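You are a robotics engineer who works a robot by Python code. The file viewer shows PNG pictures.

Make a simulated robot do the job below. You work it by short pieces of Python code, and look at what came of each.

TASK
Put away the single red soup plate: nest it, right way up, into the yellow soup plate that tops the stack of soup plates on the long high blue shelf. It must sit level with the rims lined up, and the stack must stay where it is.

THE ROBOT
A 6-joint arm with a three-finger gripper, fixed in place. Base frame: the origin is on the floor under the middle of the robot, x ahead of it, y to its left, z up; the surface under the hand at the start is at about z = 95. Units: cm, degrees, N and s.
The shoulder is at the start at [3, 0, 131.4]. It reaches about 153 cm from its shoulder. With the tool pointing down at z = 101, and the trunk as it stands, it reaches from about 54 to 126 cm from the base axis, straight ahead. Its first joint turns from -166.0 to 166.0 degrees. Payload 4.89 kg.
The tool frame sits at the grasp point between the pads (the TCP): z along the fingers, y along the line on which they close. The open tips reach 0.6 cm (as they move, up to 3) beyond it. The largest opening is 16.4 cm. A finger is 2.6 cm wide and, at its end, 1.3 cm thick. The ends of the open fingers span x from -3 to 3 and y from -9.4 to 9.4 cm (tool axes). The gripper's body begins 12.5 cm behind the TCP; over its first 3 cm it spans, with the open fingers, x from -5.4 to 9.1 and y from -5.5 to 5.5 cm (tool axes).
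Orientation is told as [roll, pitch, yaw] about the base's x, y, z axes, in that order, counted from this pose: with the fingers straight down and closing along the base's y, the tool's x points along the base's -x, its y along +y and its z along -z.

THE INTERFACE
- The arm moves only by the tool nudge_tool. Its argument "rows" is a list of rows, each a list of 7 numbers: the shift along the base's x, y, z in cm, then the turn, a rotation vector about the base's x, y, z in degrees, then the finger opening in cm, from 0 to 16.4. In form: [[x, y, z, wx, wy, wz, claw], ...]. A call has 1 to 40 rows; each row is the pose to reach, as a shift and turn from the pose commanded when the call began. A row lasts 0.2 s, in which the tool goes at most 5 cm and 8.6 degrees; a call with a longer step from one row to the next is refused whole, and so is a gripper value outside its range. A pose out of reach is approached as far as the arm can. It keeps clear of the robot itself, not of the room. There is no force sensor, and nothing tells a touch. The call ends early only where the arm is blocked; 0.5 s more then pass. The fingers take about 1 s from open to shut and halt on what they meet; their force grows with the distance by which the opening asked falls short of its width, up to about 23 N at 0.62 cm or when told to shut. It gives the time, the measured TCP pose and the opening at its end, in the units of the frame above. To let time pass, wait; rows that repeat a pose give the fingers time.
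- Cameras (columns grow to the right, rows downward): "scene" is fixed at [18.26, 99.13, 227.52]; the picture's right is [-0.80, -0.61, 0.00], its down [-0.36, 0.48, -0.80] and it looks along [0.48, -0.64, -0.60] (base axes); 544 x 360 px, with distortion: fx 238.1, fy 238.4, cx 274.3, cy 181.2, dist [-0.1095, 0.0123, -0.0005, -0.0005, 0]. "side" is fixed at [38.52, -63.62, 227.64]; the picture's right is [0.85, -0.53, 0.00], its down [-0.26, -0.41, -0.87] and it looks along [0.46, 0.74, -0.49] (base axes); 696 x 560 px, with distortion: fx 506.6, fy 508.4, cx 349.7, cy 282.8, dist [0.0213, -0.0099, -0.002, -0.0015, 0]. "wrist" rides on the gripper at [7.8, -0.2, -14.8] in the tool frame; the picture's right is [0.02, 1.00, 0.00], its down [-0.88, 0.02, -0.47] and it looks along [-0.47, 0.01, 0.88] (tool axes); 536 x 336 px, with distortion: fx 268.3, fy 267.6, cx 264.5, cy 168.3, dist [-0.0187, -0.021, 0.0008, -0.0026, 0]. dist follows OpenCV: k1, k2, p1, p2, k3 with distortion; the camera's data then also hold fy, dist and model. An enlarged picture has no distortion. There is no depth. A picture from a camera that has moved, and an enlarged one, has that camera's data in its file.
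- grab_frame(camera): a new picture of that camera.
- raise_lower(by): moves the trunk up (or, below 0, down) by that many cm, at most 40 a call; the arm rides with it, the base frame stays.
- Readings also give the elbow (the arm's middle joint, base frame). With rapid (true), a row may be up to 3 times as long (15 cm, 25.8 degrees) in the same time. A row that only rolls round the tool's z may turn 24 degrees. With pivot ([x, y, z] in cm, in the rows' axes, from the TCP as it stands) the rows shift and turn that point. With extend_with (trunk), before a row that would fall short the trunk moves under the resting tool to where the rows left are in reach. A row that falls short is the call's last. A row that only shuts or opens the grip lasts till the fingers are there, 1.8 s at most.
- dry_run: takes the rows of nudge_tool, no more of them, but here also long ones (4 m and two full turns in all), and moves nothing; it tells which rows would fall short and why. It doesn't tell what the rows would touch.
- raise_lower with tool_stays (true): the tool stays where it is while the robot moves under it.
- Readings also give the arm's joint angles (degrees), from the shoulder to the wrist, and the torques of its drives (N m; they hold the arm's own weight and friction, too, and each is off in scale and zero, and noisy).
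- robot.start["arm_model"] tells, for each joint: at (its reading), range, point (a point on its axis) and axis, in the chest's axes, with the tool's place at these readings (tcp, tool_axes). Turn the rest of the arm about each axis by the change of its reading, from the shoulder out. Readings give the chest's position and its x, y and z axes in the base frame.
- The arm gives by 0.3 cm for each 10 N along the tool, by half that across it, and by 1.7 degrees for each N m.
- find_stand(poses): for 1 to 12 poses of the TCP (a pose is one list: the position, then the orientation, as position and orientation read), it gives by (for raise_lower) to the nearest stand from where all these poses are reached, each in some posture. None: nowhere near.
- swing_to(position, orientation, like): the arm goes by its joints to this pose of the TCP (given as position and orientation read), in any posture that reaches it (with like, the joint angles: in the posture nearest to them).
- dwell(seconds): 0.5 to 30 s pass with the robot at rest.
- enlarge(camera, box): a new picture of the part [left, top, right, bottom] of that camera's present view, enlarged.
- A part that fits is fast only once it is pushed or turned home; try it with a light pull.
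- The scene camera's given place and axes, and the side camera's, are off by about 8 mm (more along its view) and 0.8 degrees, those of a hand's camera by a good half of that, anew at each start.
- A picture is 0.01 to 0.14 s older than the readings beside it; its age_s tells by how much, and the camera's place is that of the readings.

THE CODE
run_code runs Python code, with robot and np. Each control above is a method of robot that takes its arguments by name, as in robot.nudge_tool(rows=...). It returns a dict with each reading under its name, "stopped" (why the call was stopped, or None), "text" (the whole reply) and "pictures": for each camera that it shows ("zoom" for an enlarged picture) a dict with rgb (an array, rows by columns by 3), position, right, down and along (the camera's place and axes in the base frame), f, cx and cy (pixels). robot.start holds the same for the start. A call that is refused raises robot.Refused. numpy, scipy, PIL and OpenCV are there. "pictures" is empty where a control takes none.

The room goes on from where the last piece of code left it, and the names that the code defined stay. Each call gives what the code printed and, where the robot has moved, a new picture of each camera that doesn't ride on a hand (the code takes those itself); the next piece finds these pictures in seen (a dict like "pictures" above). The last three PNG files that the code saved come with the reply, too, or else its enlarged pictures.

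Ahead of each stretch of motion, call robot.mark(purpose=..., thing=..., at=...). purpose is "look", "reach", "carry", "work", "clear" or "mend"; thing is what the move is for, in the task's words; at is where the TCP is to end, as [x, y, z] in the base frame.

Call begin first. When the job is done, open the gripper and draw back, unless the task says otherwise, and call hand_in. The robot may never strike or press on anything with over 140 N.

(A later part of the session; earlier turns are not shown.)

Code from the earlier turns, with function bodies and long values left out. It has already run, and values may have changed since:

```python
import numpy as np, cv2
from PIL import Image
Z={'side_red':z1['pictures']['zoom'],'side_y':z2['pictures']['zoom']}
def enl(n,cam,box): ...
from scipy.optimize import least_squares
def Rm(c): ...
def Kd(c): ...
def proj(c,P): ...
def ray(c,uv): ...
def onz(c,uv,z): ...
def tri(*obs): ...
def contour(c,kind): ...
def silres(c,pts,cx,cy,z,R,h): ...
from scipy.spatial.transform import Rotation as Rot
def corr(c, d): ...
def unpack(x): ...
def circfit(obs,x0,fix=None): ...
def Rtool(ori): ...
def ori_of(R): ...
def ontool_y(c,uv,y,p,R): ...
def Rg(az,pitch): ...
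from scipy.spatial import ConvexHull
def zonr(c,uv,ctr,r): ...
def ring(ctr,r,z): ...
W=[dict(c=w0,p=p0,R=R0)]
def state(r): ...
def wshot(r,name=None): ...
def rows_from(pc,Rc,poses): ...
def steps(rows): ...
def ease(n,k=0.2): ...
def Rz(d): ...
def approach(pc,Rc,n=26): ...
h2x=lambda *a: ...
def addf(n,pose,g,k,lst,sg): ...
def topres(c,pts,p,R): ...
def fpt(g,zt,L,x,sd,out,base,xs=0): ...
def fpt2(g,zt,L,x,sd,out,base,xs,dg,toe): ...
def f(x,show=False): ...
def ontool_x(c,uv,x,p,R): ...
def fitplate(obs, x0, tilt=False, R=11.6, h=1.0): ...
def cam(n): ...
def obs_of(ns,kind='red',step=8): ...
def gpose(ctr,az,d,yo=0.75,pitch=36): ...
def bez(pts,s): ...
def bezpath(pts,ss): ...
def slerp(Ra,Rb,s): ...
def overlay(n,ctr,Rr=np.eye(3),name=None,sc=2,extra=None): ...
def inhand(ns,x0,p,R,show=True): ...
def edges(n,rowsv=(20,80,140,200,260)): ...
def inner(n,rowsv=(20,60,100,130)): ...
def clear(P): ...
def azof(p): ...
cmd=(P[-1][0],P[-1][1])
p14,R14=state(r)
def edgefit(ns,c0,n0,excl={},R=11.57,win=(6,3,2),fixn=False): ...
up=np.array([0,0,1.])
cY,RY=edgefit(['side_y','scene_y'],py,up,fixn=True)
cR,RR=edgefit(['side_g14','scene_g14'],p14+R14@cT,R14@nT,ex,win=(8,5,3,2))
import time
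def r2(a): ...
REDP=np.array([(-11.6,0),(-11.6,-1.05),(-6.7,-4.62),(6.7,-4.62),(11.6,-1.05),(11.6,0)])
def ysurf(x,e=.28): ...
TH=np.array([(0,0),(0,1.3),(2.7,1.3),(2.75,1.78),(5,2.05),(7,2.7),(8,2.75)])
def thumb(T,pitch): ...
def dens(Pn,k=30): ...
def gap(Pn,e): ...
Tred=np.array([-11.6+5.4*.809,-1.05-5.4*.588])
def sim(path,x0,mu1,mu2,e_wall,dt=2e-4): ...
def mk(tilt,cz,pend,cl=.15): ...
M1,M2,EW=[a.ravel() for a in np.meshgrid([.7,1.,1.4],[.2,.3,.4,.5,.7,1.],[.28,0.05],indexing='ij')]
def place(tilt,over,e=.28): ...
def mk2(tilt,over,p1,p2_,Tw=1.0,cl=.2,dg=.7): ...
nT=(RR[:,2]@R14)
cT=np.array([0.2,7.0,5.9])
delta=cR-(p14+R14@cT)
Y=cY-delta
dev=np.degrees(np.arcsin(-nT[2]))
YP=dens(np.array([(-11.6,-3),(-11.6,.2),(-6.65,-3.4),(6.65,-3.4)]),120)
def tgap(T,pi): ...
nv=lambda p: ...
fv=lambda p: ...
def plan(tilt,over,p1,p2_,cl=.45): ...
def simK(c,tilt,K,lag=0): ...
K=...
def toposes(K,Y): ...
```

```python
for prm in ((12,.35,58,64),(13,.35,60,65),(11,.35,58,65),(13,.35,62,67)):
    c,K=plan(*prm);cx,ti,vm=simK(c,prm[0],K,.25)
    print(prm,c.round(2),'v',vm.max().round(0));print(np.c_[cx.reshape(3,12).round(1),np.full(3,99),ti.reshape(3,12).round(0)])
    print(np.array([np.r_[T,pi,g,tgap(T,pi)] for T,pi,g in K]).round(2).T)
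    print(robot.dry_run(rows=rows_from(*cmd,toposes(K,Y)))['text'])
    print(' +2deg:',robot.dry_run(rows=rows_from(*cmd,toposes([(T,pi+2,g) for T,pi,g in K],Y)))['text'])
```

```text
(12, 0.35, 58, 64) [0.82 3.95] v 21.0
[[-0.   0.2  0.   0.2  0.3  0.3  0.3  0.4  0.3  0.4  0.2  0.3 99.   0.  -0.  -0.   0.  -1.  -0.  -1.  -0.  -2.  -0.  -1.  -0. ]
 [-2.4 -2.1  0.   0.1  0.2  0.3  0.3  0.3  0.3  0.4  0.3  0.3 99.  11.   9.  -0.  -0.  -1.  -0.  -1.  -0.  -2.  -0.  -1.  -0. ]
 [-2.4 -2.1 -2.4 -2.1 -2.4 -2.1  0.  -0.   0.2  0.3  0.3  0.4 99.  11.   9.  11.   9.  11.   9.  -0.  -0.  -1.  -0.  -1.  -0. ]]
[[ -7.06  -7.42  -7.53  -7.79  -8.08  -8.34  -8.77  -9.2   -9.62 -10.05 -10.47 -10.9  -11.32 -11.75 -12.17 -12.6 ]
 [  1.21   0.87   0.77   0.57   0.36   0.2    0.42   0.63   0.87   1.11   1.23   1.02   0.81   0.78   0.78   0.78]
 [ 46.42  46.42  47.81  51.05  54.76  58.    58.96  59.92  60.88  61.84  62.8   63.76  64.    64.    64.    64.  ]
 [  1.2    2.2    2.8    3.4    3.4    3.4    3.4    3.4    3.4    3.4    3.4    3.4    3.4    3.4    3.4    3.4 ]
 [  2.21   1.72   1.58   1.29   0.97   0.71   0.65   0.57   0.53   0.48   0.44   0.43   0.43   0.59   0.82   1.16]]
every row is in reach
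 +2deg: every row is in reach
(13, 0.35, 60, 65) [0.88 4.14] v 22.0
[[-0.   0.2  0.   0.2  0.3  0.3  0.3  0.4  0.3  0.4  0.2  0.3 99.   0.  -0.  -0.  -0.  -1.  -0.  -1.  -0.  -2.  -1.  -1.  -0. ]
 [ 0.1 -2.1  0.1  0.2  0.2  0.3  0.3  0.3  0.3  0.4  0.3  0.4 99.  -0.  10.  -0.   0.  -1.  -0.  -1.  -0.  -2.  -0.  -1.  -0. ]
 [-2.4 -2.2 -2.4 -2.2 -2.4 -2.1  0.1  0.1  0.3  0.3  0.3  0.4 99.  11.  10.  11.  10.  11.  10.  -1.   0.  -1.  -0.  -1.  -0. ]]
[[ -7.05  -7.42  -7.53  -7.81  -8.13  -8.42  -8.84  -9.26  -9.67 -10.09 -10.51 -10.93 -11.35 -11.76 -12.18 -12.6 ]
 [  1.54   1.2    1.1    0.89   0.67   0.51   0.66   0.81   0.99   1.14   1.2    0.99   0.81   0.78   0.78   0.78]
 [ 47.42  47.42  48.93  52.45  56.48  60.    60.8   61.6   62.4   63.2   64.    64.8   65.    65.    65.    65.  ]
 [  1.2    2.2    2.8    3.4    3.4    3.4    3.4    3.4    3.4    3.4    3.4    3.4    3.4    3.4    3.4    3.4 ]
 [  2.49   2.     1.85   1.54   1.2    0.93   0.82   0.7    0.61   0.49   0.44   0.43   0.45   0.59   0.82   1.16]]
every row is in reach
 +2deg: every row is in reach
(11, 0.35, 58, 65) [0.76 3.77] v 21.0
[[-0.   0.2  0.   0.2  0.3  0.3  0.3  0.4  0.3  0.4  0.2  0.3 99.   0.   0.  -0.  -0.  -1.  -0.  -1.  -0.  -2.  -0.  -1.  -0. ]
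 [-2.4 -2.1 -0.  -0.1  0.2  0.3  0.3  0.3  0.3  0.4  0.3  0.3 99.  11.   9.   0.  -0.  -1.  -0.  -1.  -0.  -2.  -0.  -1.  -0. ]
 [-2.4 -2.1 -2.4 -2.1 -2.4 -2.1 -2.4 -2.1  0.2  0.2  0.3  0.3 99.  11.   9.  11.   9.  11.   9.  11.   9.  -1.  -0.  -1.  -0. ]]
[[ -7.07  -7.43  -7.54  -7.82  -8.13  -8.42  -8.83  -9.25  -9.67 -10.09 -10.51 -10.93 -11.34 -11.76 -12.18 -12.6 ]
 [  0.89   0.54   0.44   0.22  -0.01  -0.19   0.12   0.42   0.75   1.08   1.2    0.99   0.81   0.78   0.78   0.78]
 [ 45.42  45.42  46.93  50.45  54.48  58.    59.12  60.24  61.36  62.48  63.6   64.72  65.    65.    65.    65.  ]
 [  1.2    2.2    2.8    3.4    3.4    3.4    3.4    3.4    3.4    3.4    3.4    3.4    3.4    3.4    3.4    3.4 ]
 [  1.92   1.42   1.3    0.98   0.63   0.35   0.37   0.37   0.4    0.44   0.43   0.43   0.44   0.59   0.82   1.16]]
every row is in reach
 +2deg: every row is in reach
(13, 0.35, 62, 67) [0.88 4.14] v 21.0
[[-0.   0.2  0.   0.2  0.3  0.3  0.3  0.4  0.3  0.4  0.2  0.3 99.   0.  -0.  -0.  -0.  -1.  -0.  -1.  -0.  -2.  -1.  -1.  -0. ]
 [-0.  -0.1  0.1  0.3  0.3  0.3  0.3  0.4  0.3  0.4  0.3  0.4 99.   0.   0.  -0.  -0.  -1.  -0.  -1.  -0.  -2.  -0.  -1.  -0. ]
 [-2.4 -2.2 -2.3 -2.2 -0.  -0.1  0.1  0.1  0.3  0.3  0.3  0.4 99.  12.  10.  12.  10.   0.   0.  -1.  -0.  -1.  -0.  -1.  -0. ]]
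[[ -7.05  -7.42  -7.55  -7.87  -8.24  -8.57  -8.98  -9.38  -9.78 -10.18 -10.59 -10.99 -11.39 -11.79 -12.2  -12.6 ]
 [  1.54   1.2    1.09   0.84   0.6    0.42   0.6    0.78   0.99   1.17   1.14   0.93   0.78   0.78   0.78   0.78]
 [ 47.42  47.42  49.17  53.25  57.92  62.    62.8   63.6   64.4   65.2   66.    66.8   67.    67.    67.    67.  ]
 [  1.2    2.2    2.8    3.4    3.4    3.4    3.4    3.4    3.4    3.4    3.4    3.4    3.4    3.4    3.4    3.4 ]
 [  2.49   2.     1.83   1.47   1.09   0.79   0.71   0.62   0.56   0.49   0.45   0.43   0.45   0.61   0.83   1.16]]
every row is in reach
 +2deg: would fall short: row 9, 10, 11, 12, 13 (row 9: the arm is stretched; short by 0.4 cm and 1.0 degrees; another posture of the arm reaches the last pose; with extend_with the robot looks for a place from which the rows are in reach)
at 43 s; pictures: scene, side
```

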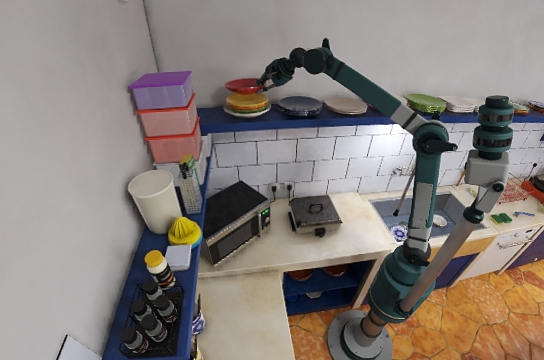

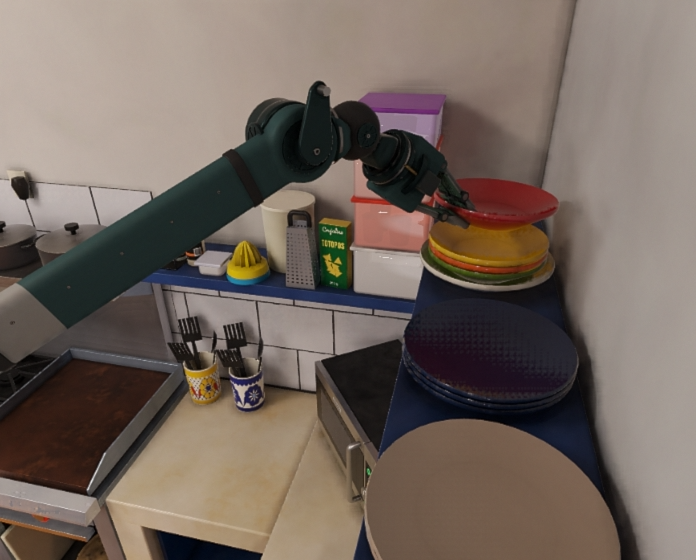

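```python
prm=(13,.35,60,65);c_,K=plan(*prm);PP=toposes(K,Y)
pS,RS,_=PP[0]
cS=pS+RS@cT; cA=p14+R14@cT
P=[]
for u in ease(13,.45):
    w_=min(1,u/0.75);w_=w_*w_*(3-2*w_)
    R=slerp(R14,RS,w_);cc_=np.r_[cA[:2]+(cS-cA)[:2]*w_,cA[2]+(cS-cA)[2]*u];P.append((cc_-R@cT,R,0))
for p,R,g in P:
    cc_=p+R@cT-Y;ti=np.degrees(np.arcsin(-R[2,2]))-dev
    print(round(gap(REDP@r2(-np.radians(ti)).T+cc_[[0,2]],.28),2),end=' ')
rows=rows_from(p14,R14,P);dr=robot.dry_run(rows=rows)['text'];print(steps(rows),dr,pS)
assert 'every row' in dr
robot.mark(purpose='carry',thing='red soup plate',at=[float(v) for v in pS.round(1)])
r=robot.nudge_tool(rows=rows);print(r['text']);cmd=(pS,RS)
p15,R15=state(r);wshot(r);Z['wrist_15']=W[-1]['c']
enl('side_g15','side',[405,170,575,300]);enl('scene_g15','scene',[205,68,296,128])
ex={'side_g15':lambda u,v:u<300,'scene_g15':lambda u,v:u>300}
cR,RR=edgefit(['side_g15','scene_g15'],p15+R15@cT+delta,R15@nT,ex,win=(6,4,2));print('red-yellow',(cR-cY).round(2),'planned',c_.round(2),np.degrees(RR[:2,2]).round(2))
overlay('wrist_15',Y);overlay('side_g15',cR,RR);overlay('scene_g15',cR,RR)
```

```text
5.01 4.83 4.48 3.96 3.28 2.56 1.83 1.25 0.84 0.52 0.28 0.12 0.07 (np.float64(0.4035756826048704), np.float64(2.278443923698341)) every row is in reach [102.60838352   2.18828344 188.88254635]
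clock: 45.8
position: [102.55, 2.08, 188.9]
orientation: [42.8, -0.5, -90.0]
grip_width: 1.19
joint angles: [-1.7, 19.3, 0.0, 65.0, -2.1, 47.1, 92.3]
joint torques: [1.15, -46.45, 0.52, -31.18, -0.01, -4.22, 0.0]
elbow: [22.49, 0.61, 187.49]
joints allow a turn about the tool's z of: [80.0, -260.0]
trunk travel left (down, up): [-36.3, 2.7]
chest position: [0.03, 0.14, 131.52]
chest axes: [[1.0, 0.0, -0.0002], [0.0, 1.0, 0.0], [0.0002, 0.0, 1.0]]
side_g15 (562, 696, 3) {'position': array([ 38.52, -63.62, 227.64]), 'right': array([ 0.8505, -0.526 ,  0.    ]), 'down': array([-0.2554, -0.413 , -0.8742]), 'along': array([ 0.4598,  0.7435, -0.4856]), 'f': 2078.5, 'cx': -226.8, 'cy': 475.5, 'age_s': 0.035}
scene_g15 (358, 544, 3) {'position': array([ 18.26,  99.13, 227.52]), 'right': array([-0.7957, -0.6056,  0.    ]), 'down': array([-0.3645,  0.4789, -0.7986]), 'along': array([ 0.4837, -0.6355, -0.6018]), 'f': 1343.7, 'cx': 411.3, 'cy': 659.9, 'age_s': 0.027}
  n pts [68, 75] med res 0.44
red-yellow [ 0.74 -0.07  4.13] planned [0.88 4.14] [12.64  0.95]
at 46 s; pictures: scene, side, wrist_15.png, side_g15.png, scene_g15.png
```

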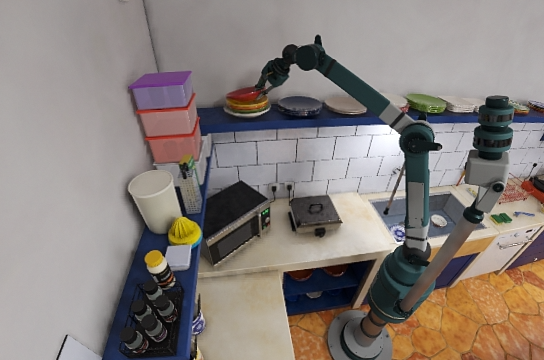

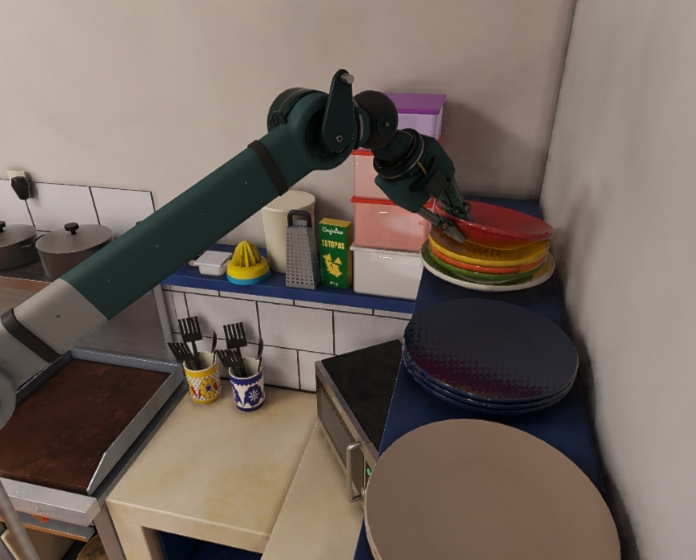

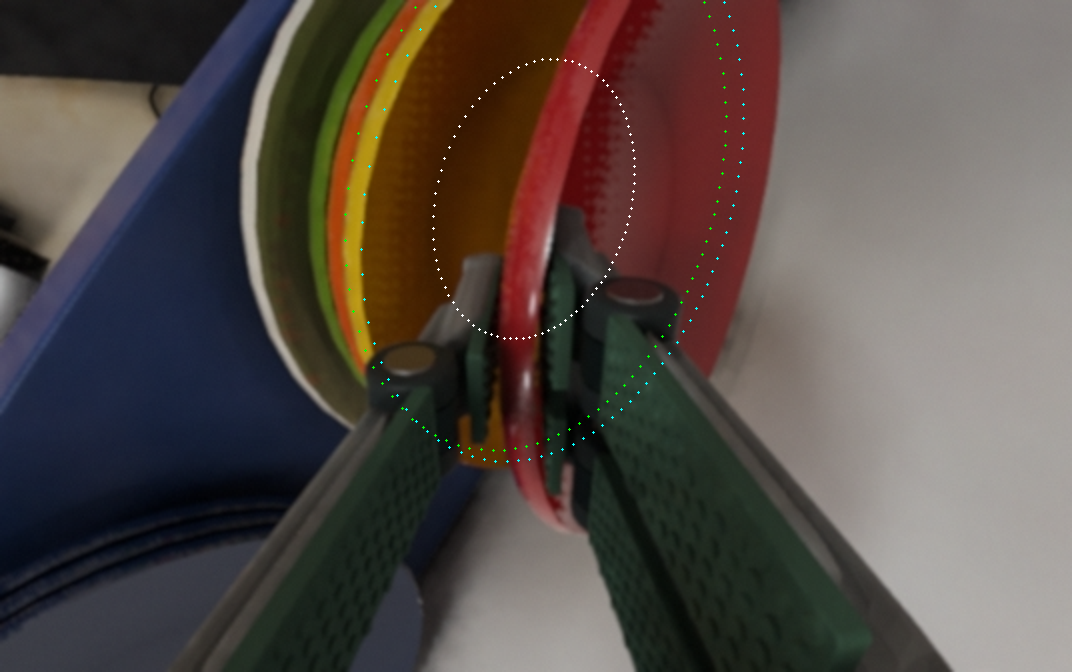

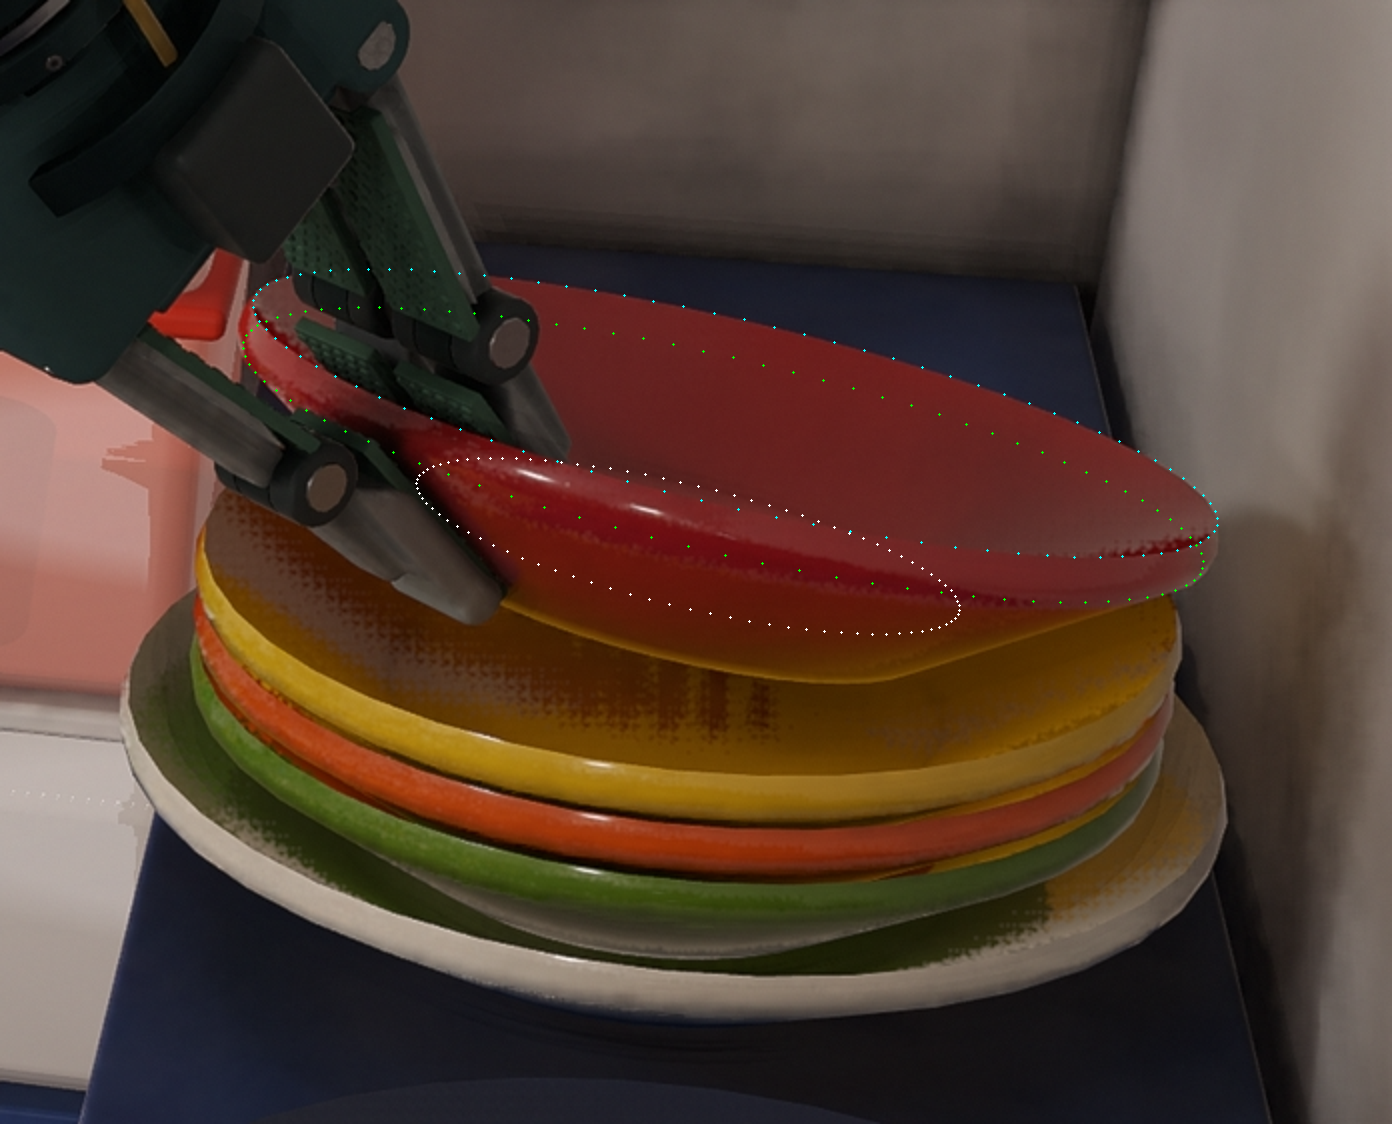

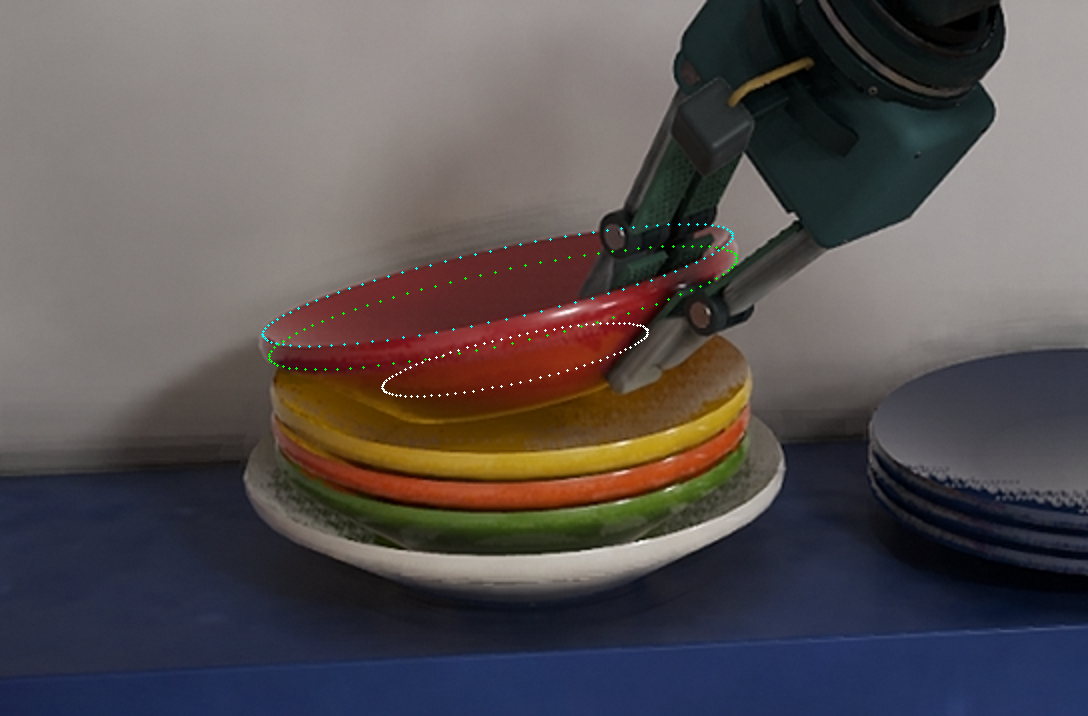

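```python
P=PP[1:11]
rows=rows_from(*cmd,P);rows[0][:6]=[0.]*6
dr=robot.dry_run(rows=rows)['text'];print(steps(rows),dr);assert 'every row' in dr
robot.mark(purpose='carry',thing='red soup plate',at=[float(v) for v in P[-1][0].round(1)])
r=robot.nudge_tool(rows=rows);print(r['text']);cmd=(P[-1][0],P[-1][1]);print(cmd[0],ori_of(cmd[1]))
p16,R16=state(r);wshot(r);Z['wrist_16']=W[-1]['c']
enl('side_g16','side',[405,170,575,300]);enl('scene_g16','scene',[205,68,296,128])
overlay('wrist_16',Y)
c0=cY+[.45,0,2.7];n0=np.array([np.sin(np.radians(6)),0,np.cos(np.radians(6))])
ex={'side_g16':lambda u,v:u<300,'scene_g16':lambda u,v:u>290}
cR,RR=edgefit(['side_g16','scene_g16'],c0,n0,ex,win=(10,6,4,2));print('red-yellow',(cR-cY).round(2),np.degrees(RR[:2,2]).round(2))
overlay('side_g16',cR,RR);overlay('scene_g16',cR,RR)
```

```text
(np.float64(0.4154631265730882), np.float64(4.02633267890882)) every row is in reach
clock: 48.9
position: [100.54, 2.1, 189.33]
orientation: [26.1, -0.4, -89.8]
grip_width: 3.44
joint angles: [-1.6, 32.8, 0.0, 50.9, -1.1, 63.9, 91.5]
joint torques: [1.3, -50.8, 0.45, -24.56, 0.09, -2.63, 0.01]
elbow: [34.99, 0.97, 181.45]
joints allow a turn about the tool's z of: [80.0, -260.0]
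trunk travel left (down, up): [-36.3, 2.7]
chest position: [-0.01, 0.13, 131.52]
chest axes: [[1.0, 0.0, 0.0001], [0.0, 1.0, 0.0], [-0.0001, 0.0, 1.0]]
[100.81573108   2.18828344 189.28215452] [ 26.   0. -90.]
side_g16 (562, 696, 3) {'position': array([ 38.52, -63.62, 227.64]), 'right': array([ 0.8505, -0.526 ,  0.    ]), 'down': array([-0.2554, -0.413 , -0.8742]), 'along': array([ 0.4598,  0.7435, -0.4856]), 'f': 2078.5, 'cx': -226.8, 'cy': 475.5, 'age_s': 0.037}
scene_g16 (358, 544, 3) {'position': array([ 18.26,  99.13, 227.52]), 'right': array([-0.7957, -0.6056,  0.    ]), 'down': array([-0.3645,  0.4789, -0.7986]), 'along': array([ 0.4837, -0.6355, -0.6018]), 'f': 1343.7, 'cx': 411.3, 'cy': 659.9, 'age_s': 0.03}
  n pts [51, 71] med res 0.47
red-yellow [0.21 0.41 2.18] [4.49 0.34]
at 49 s; pictures: scene, side, wrist_16.png, side_g16.png, scene_g16.png
```

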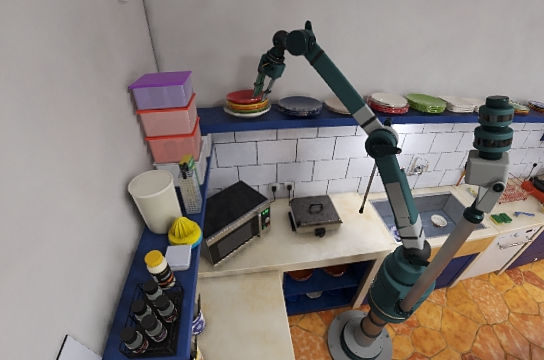

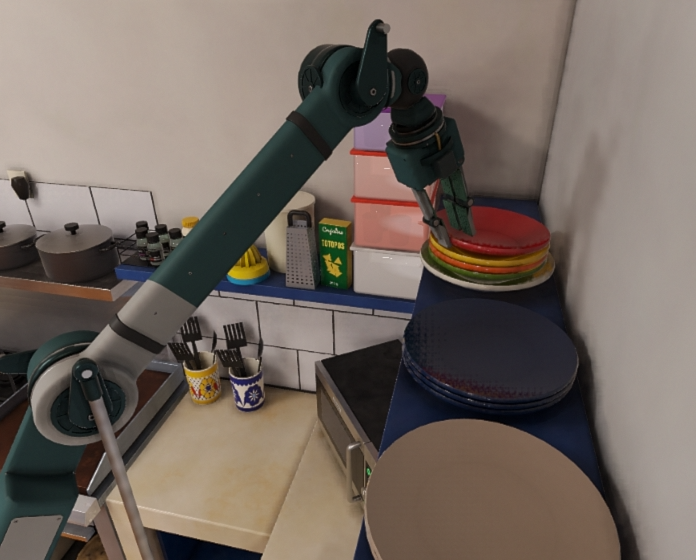

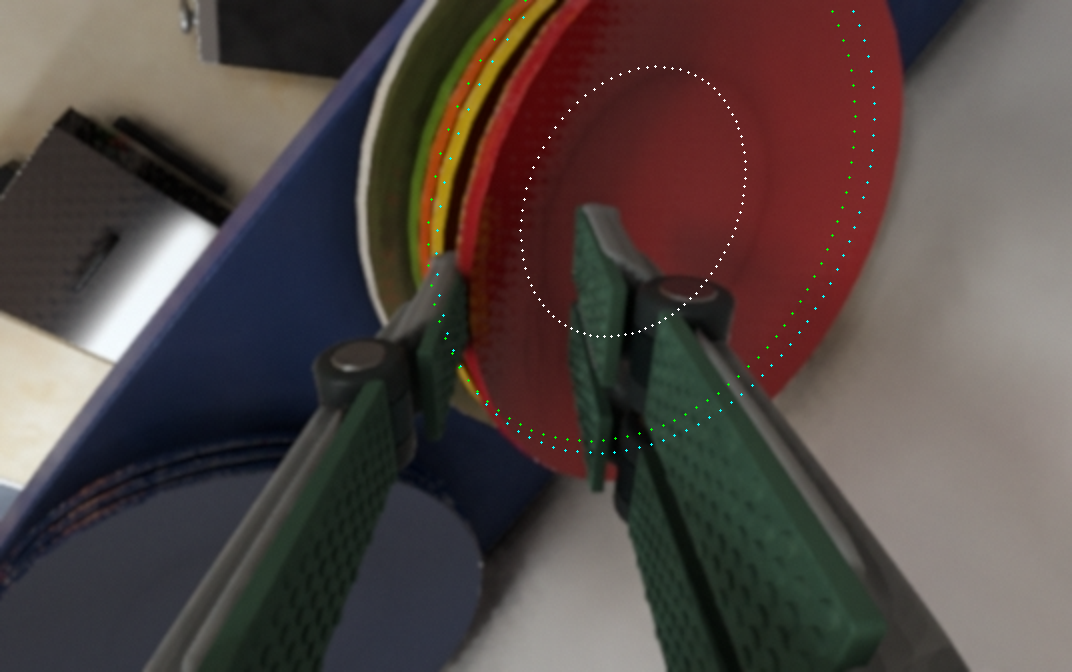

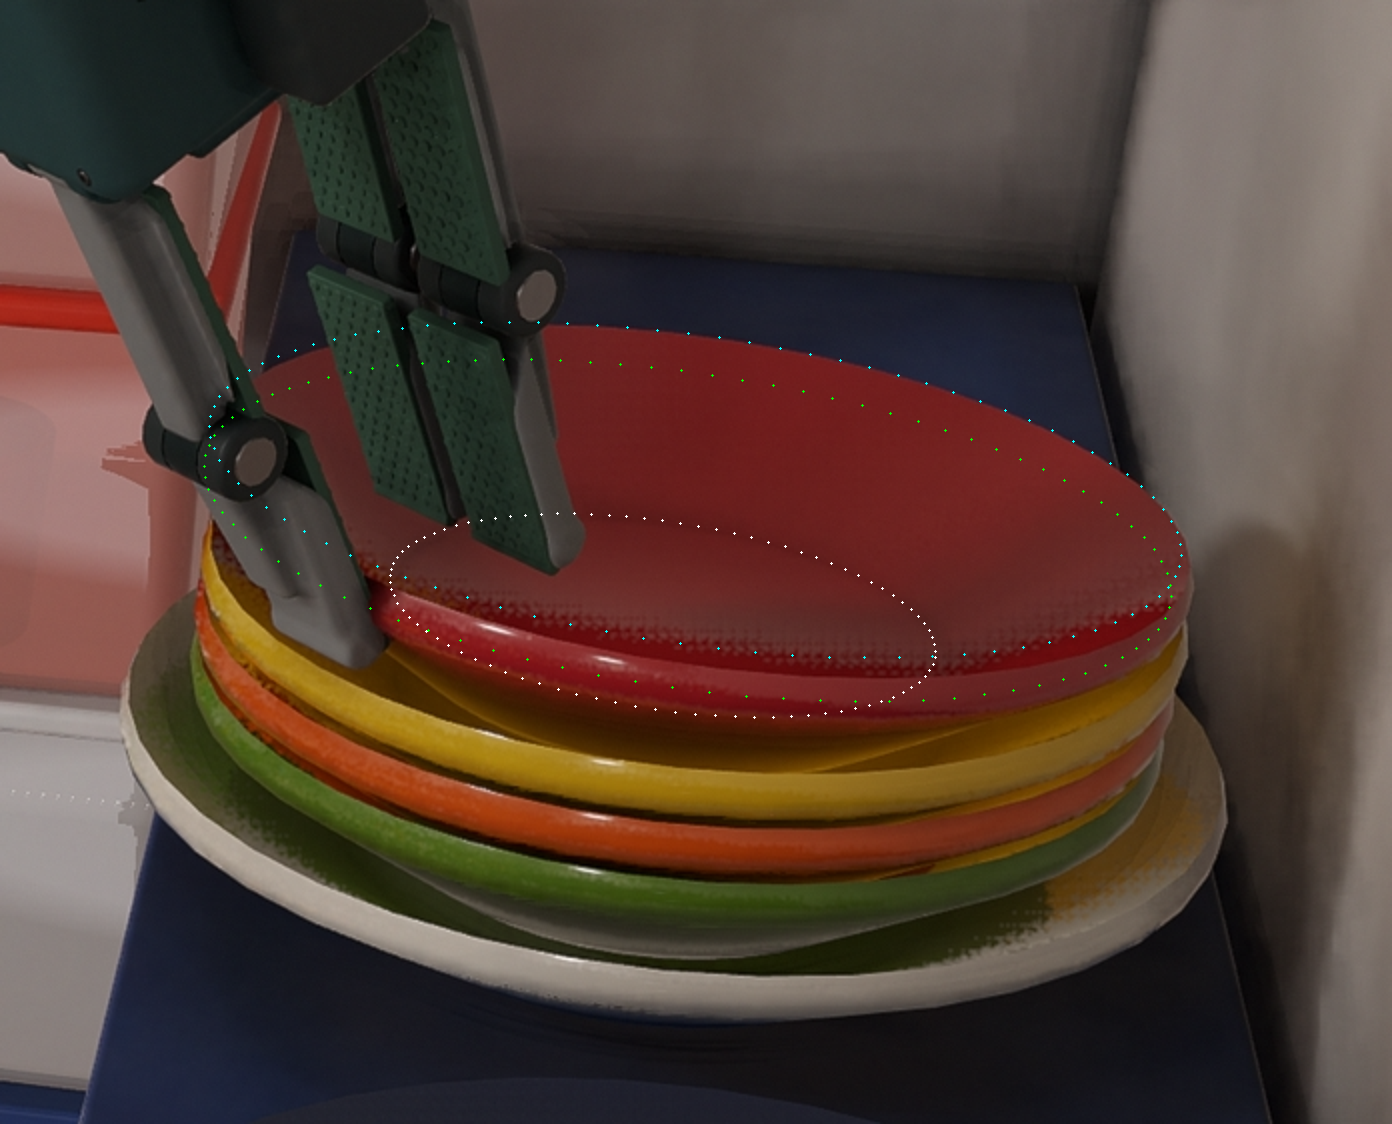

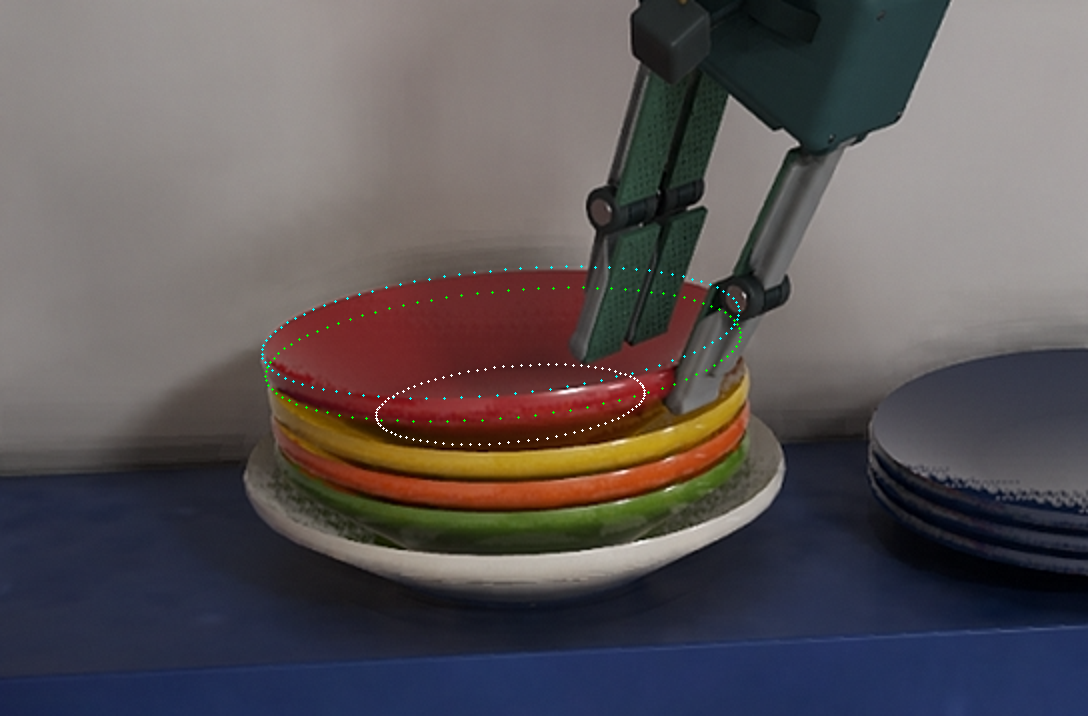

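```python
def ptfit(obs,x0):
    def f(x):
        Rr=Rot.from_rotvec(np.radians([x[3],x[4],0])).as_matrix();M=ring([0,0],11.57,0)@Rr.T+x[:3];o=[]
        for n,pts in obs.items():
            E=ConvexHull(proj(cam(n),M)).equations;o.append((pts@E[:,:2].T+E[:,2]).max(1))
        return np.concatenate(o)
    s=least_squares(f,x0,loss='soft_l1');print(s.fun.round(1));return s.x[:3],Rot.from_rotvec(np.radians([s.x[3],s.x[4],0])).as_matrix()
cR,RR=ptfit({'side_g16':h2x((275,366),(600,324),(780,347),(950,393),(1100,458),(1175,525),(1100,643),(900,678),(750,673),(600,648),(420,591)),'scene_g16':h2x((330,303),(450,275),(560,269),(267,345),(380,399),(480,399),(600,385))},np.r_[cY+[.5,0,2],0,3])
print((cR-cY).round(2),np.degrees(RR[:2,2]).round(2))
cY2,RY2=edgefit(['side_g16','scene_g16'],cY,up,{'side_g16':lambda u,v:v<345,'scene_g16':lambda u,v:v<212},win=(3,2),fixn=True);print('yellow moved',(cY2-cY).round(2))
Tn=p16+R16@np.array([0,-1.72,2.5])-Y;print('thumb tip',Tn.round(2),tgap(Tn[[0,2]],64))
```

```text
[ 0.1  0.8  0.2 -1.3 -0.3  0.3 -0.7  1.1  1.4 -0.2 -3.5  0.1  1.   0.4 -0.3  1.5  0.4 -0.1]
[0.2  0.18 2.02] [ 3.63 -0.37]
  n pts [33, 30] med res 0.2
yellow moved [ 0.25 -0.07  0.01]
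thumb tip [-10.78  -0.31   1.19] 0.5318675463163881
at 49 s; pictures: none, as the robot has not moved
```

```python
p,R=cmd
P=[(p+[-.25,0,-.15],R,3.4),(p+[-.55,0,-.32],R,3.4),(p+[-.9,0,-.42],R,3.4),(p+[-1.3,0,-.38],R,3.4)]
q=P[-1][0];end=q+[-17,0,9]
u=(np.arange(11)+1)/11;ss=0.12*u+0.88*(u*u*(3-2*u))
for pt,s_ in zip(bezpath([q,q+[-3,0,3],q+[-7,0,7],end],ss),ss):
    P.append((pt,slerp(R,Rg(0,55),s_),3.4 if s_<.3 else float(min(16.4,3.4+13*(s_-.25)/.65))))
rows=rows_from(*cmd,P);dr=robot.dry_run(rows=rows)['text'];print(steps(rows),dr,[round(x[6],1) for x in rows]);assert 'every row' in dr
robot.mark(purpose='clear',thing='red soup plate',at=[float(v) for v in end.round(1)])
r=robot.nudge_tool(rows=rows);print(r['text']);cmd=(P[-1][0],P[-1][1])
p17,R17=state(r);wshot(r,'w17');Z['wrist_17']=W[-1]['c']
enl('side_g17','side',[405,180,575,310]);enl('scene_g17','scene',[205,72,296,132])
Image.fromarray(Z['scene_g17']['rgb']).resize((1088,716),Image.BICUBIC).save('scene_g17.png')
Image.fromarray(Z['side_g17']['rgb']).resize((1392,1124),Image.BICUBIC).save('side_g17.png')
cR,RR=edgefit(['side_g17','scene_g17'],cY2+[0,0,1.33],up,win=(6,4,2));print('red-yellow',(cR-cY2).round(2),np.degrees(RR[:2,2]).round(2))
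```

```text
(np.float64(2.5561301087190778), np.float64(1.175206611570253)) every row is in reach [3.4, 3.4, 3.4, 3.4, 3.4, 3.4, 3.4, 4.6, 7.1, 9.7, 12.2, 14.5, 16.4, 16.4, 16.4]
clock: 52.6
position: [82.47, 2.1, 197.88]
orientation: [35.2, -0.6, -90.0]
grip_width: 16.39
joint angles: [-2.2, 7.7, 0.0, 54.3, -2.1, 55.0, 92.6]
joint torques: [1.26, -32.86, 0.63, -25.84, 0.02, -1.96, 0.02]
elbow: [10.94, 0.4, 190.36]
joints allow a turn about the tool's z of: [80.0, -260.0]
trunk travel left (down, up): [-36.3, 2.7]
chest position: [0.01, 0.13, 131.52]
chest axes: [[1.0, 0.0, -0.0001], [0.0, 1.0, 0.0], [0.0001, 0.0, 1.0]]
side_g17 (562, 696, 3) {'position': array([ 38.52, -63.62, 227.64]), 'right': array([ 0.8505, -0.526 ,  0.    ]), 'down': array([-0.2554, -0.413 , -0.8742]), 'along': array([ 0.4598,  0.7435, -0.4856]), 'f': 2077.5, 'cx': -226.6, 'cy': 434.6, 'age_s': 0.029}
scene_g17 (358, 544, 3) {'position': array([ 18.26,  99.13, 227.52]), 'right': array([-0.7957, -0.6056,  0.    ]), 'down': array([-0.3645,  0.4789, -0.7986]), 'along': array([ 0.4837, -0.6355, -0.6018]), 'f': 1348.1, 'cx': 411.7, 'cy': 638.0, 'age_s': 0.022}
  n pts [120, 115] med res 0.47
red-yellow [-0.2   0.2   1.44] [ 0.3  -0.37]
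at 53 s; pictures: scene, side, w17.png, scene_g17.png, side_g17.png
```

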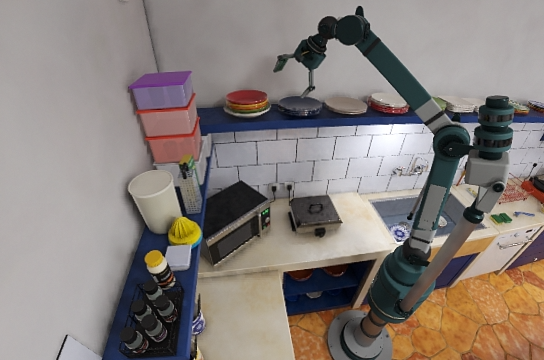

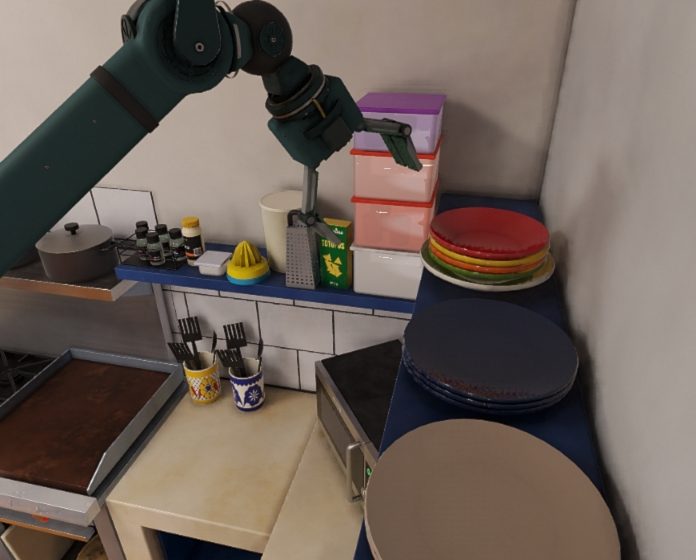

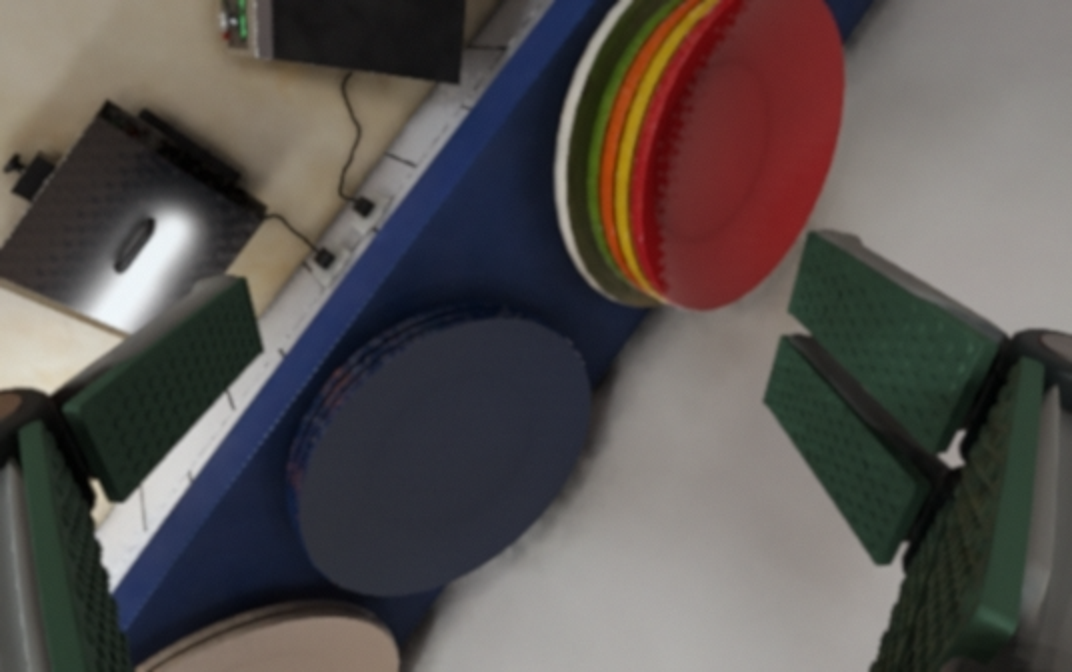

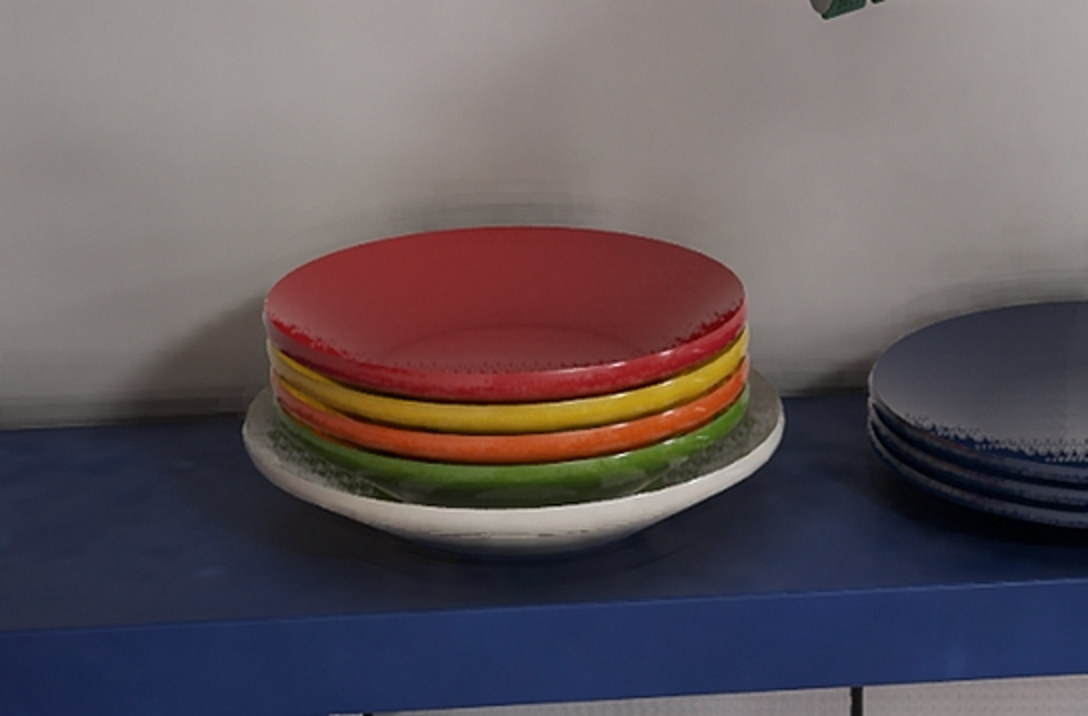

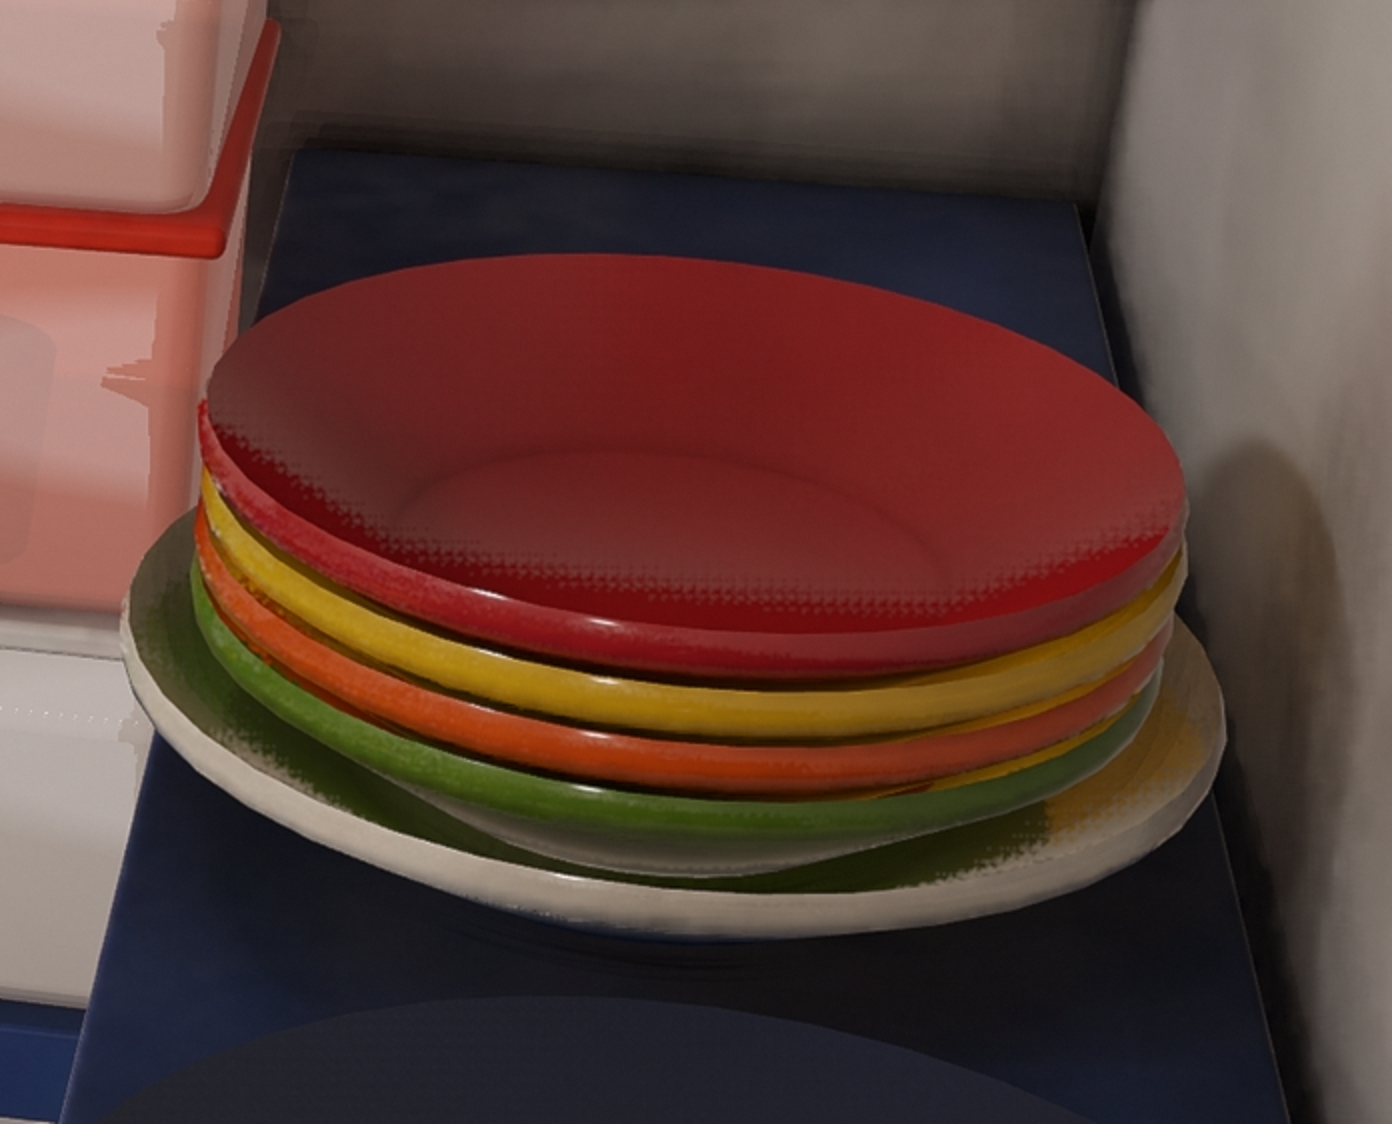

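Request:
hand_in()

```text
Handed in.
```

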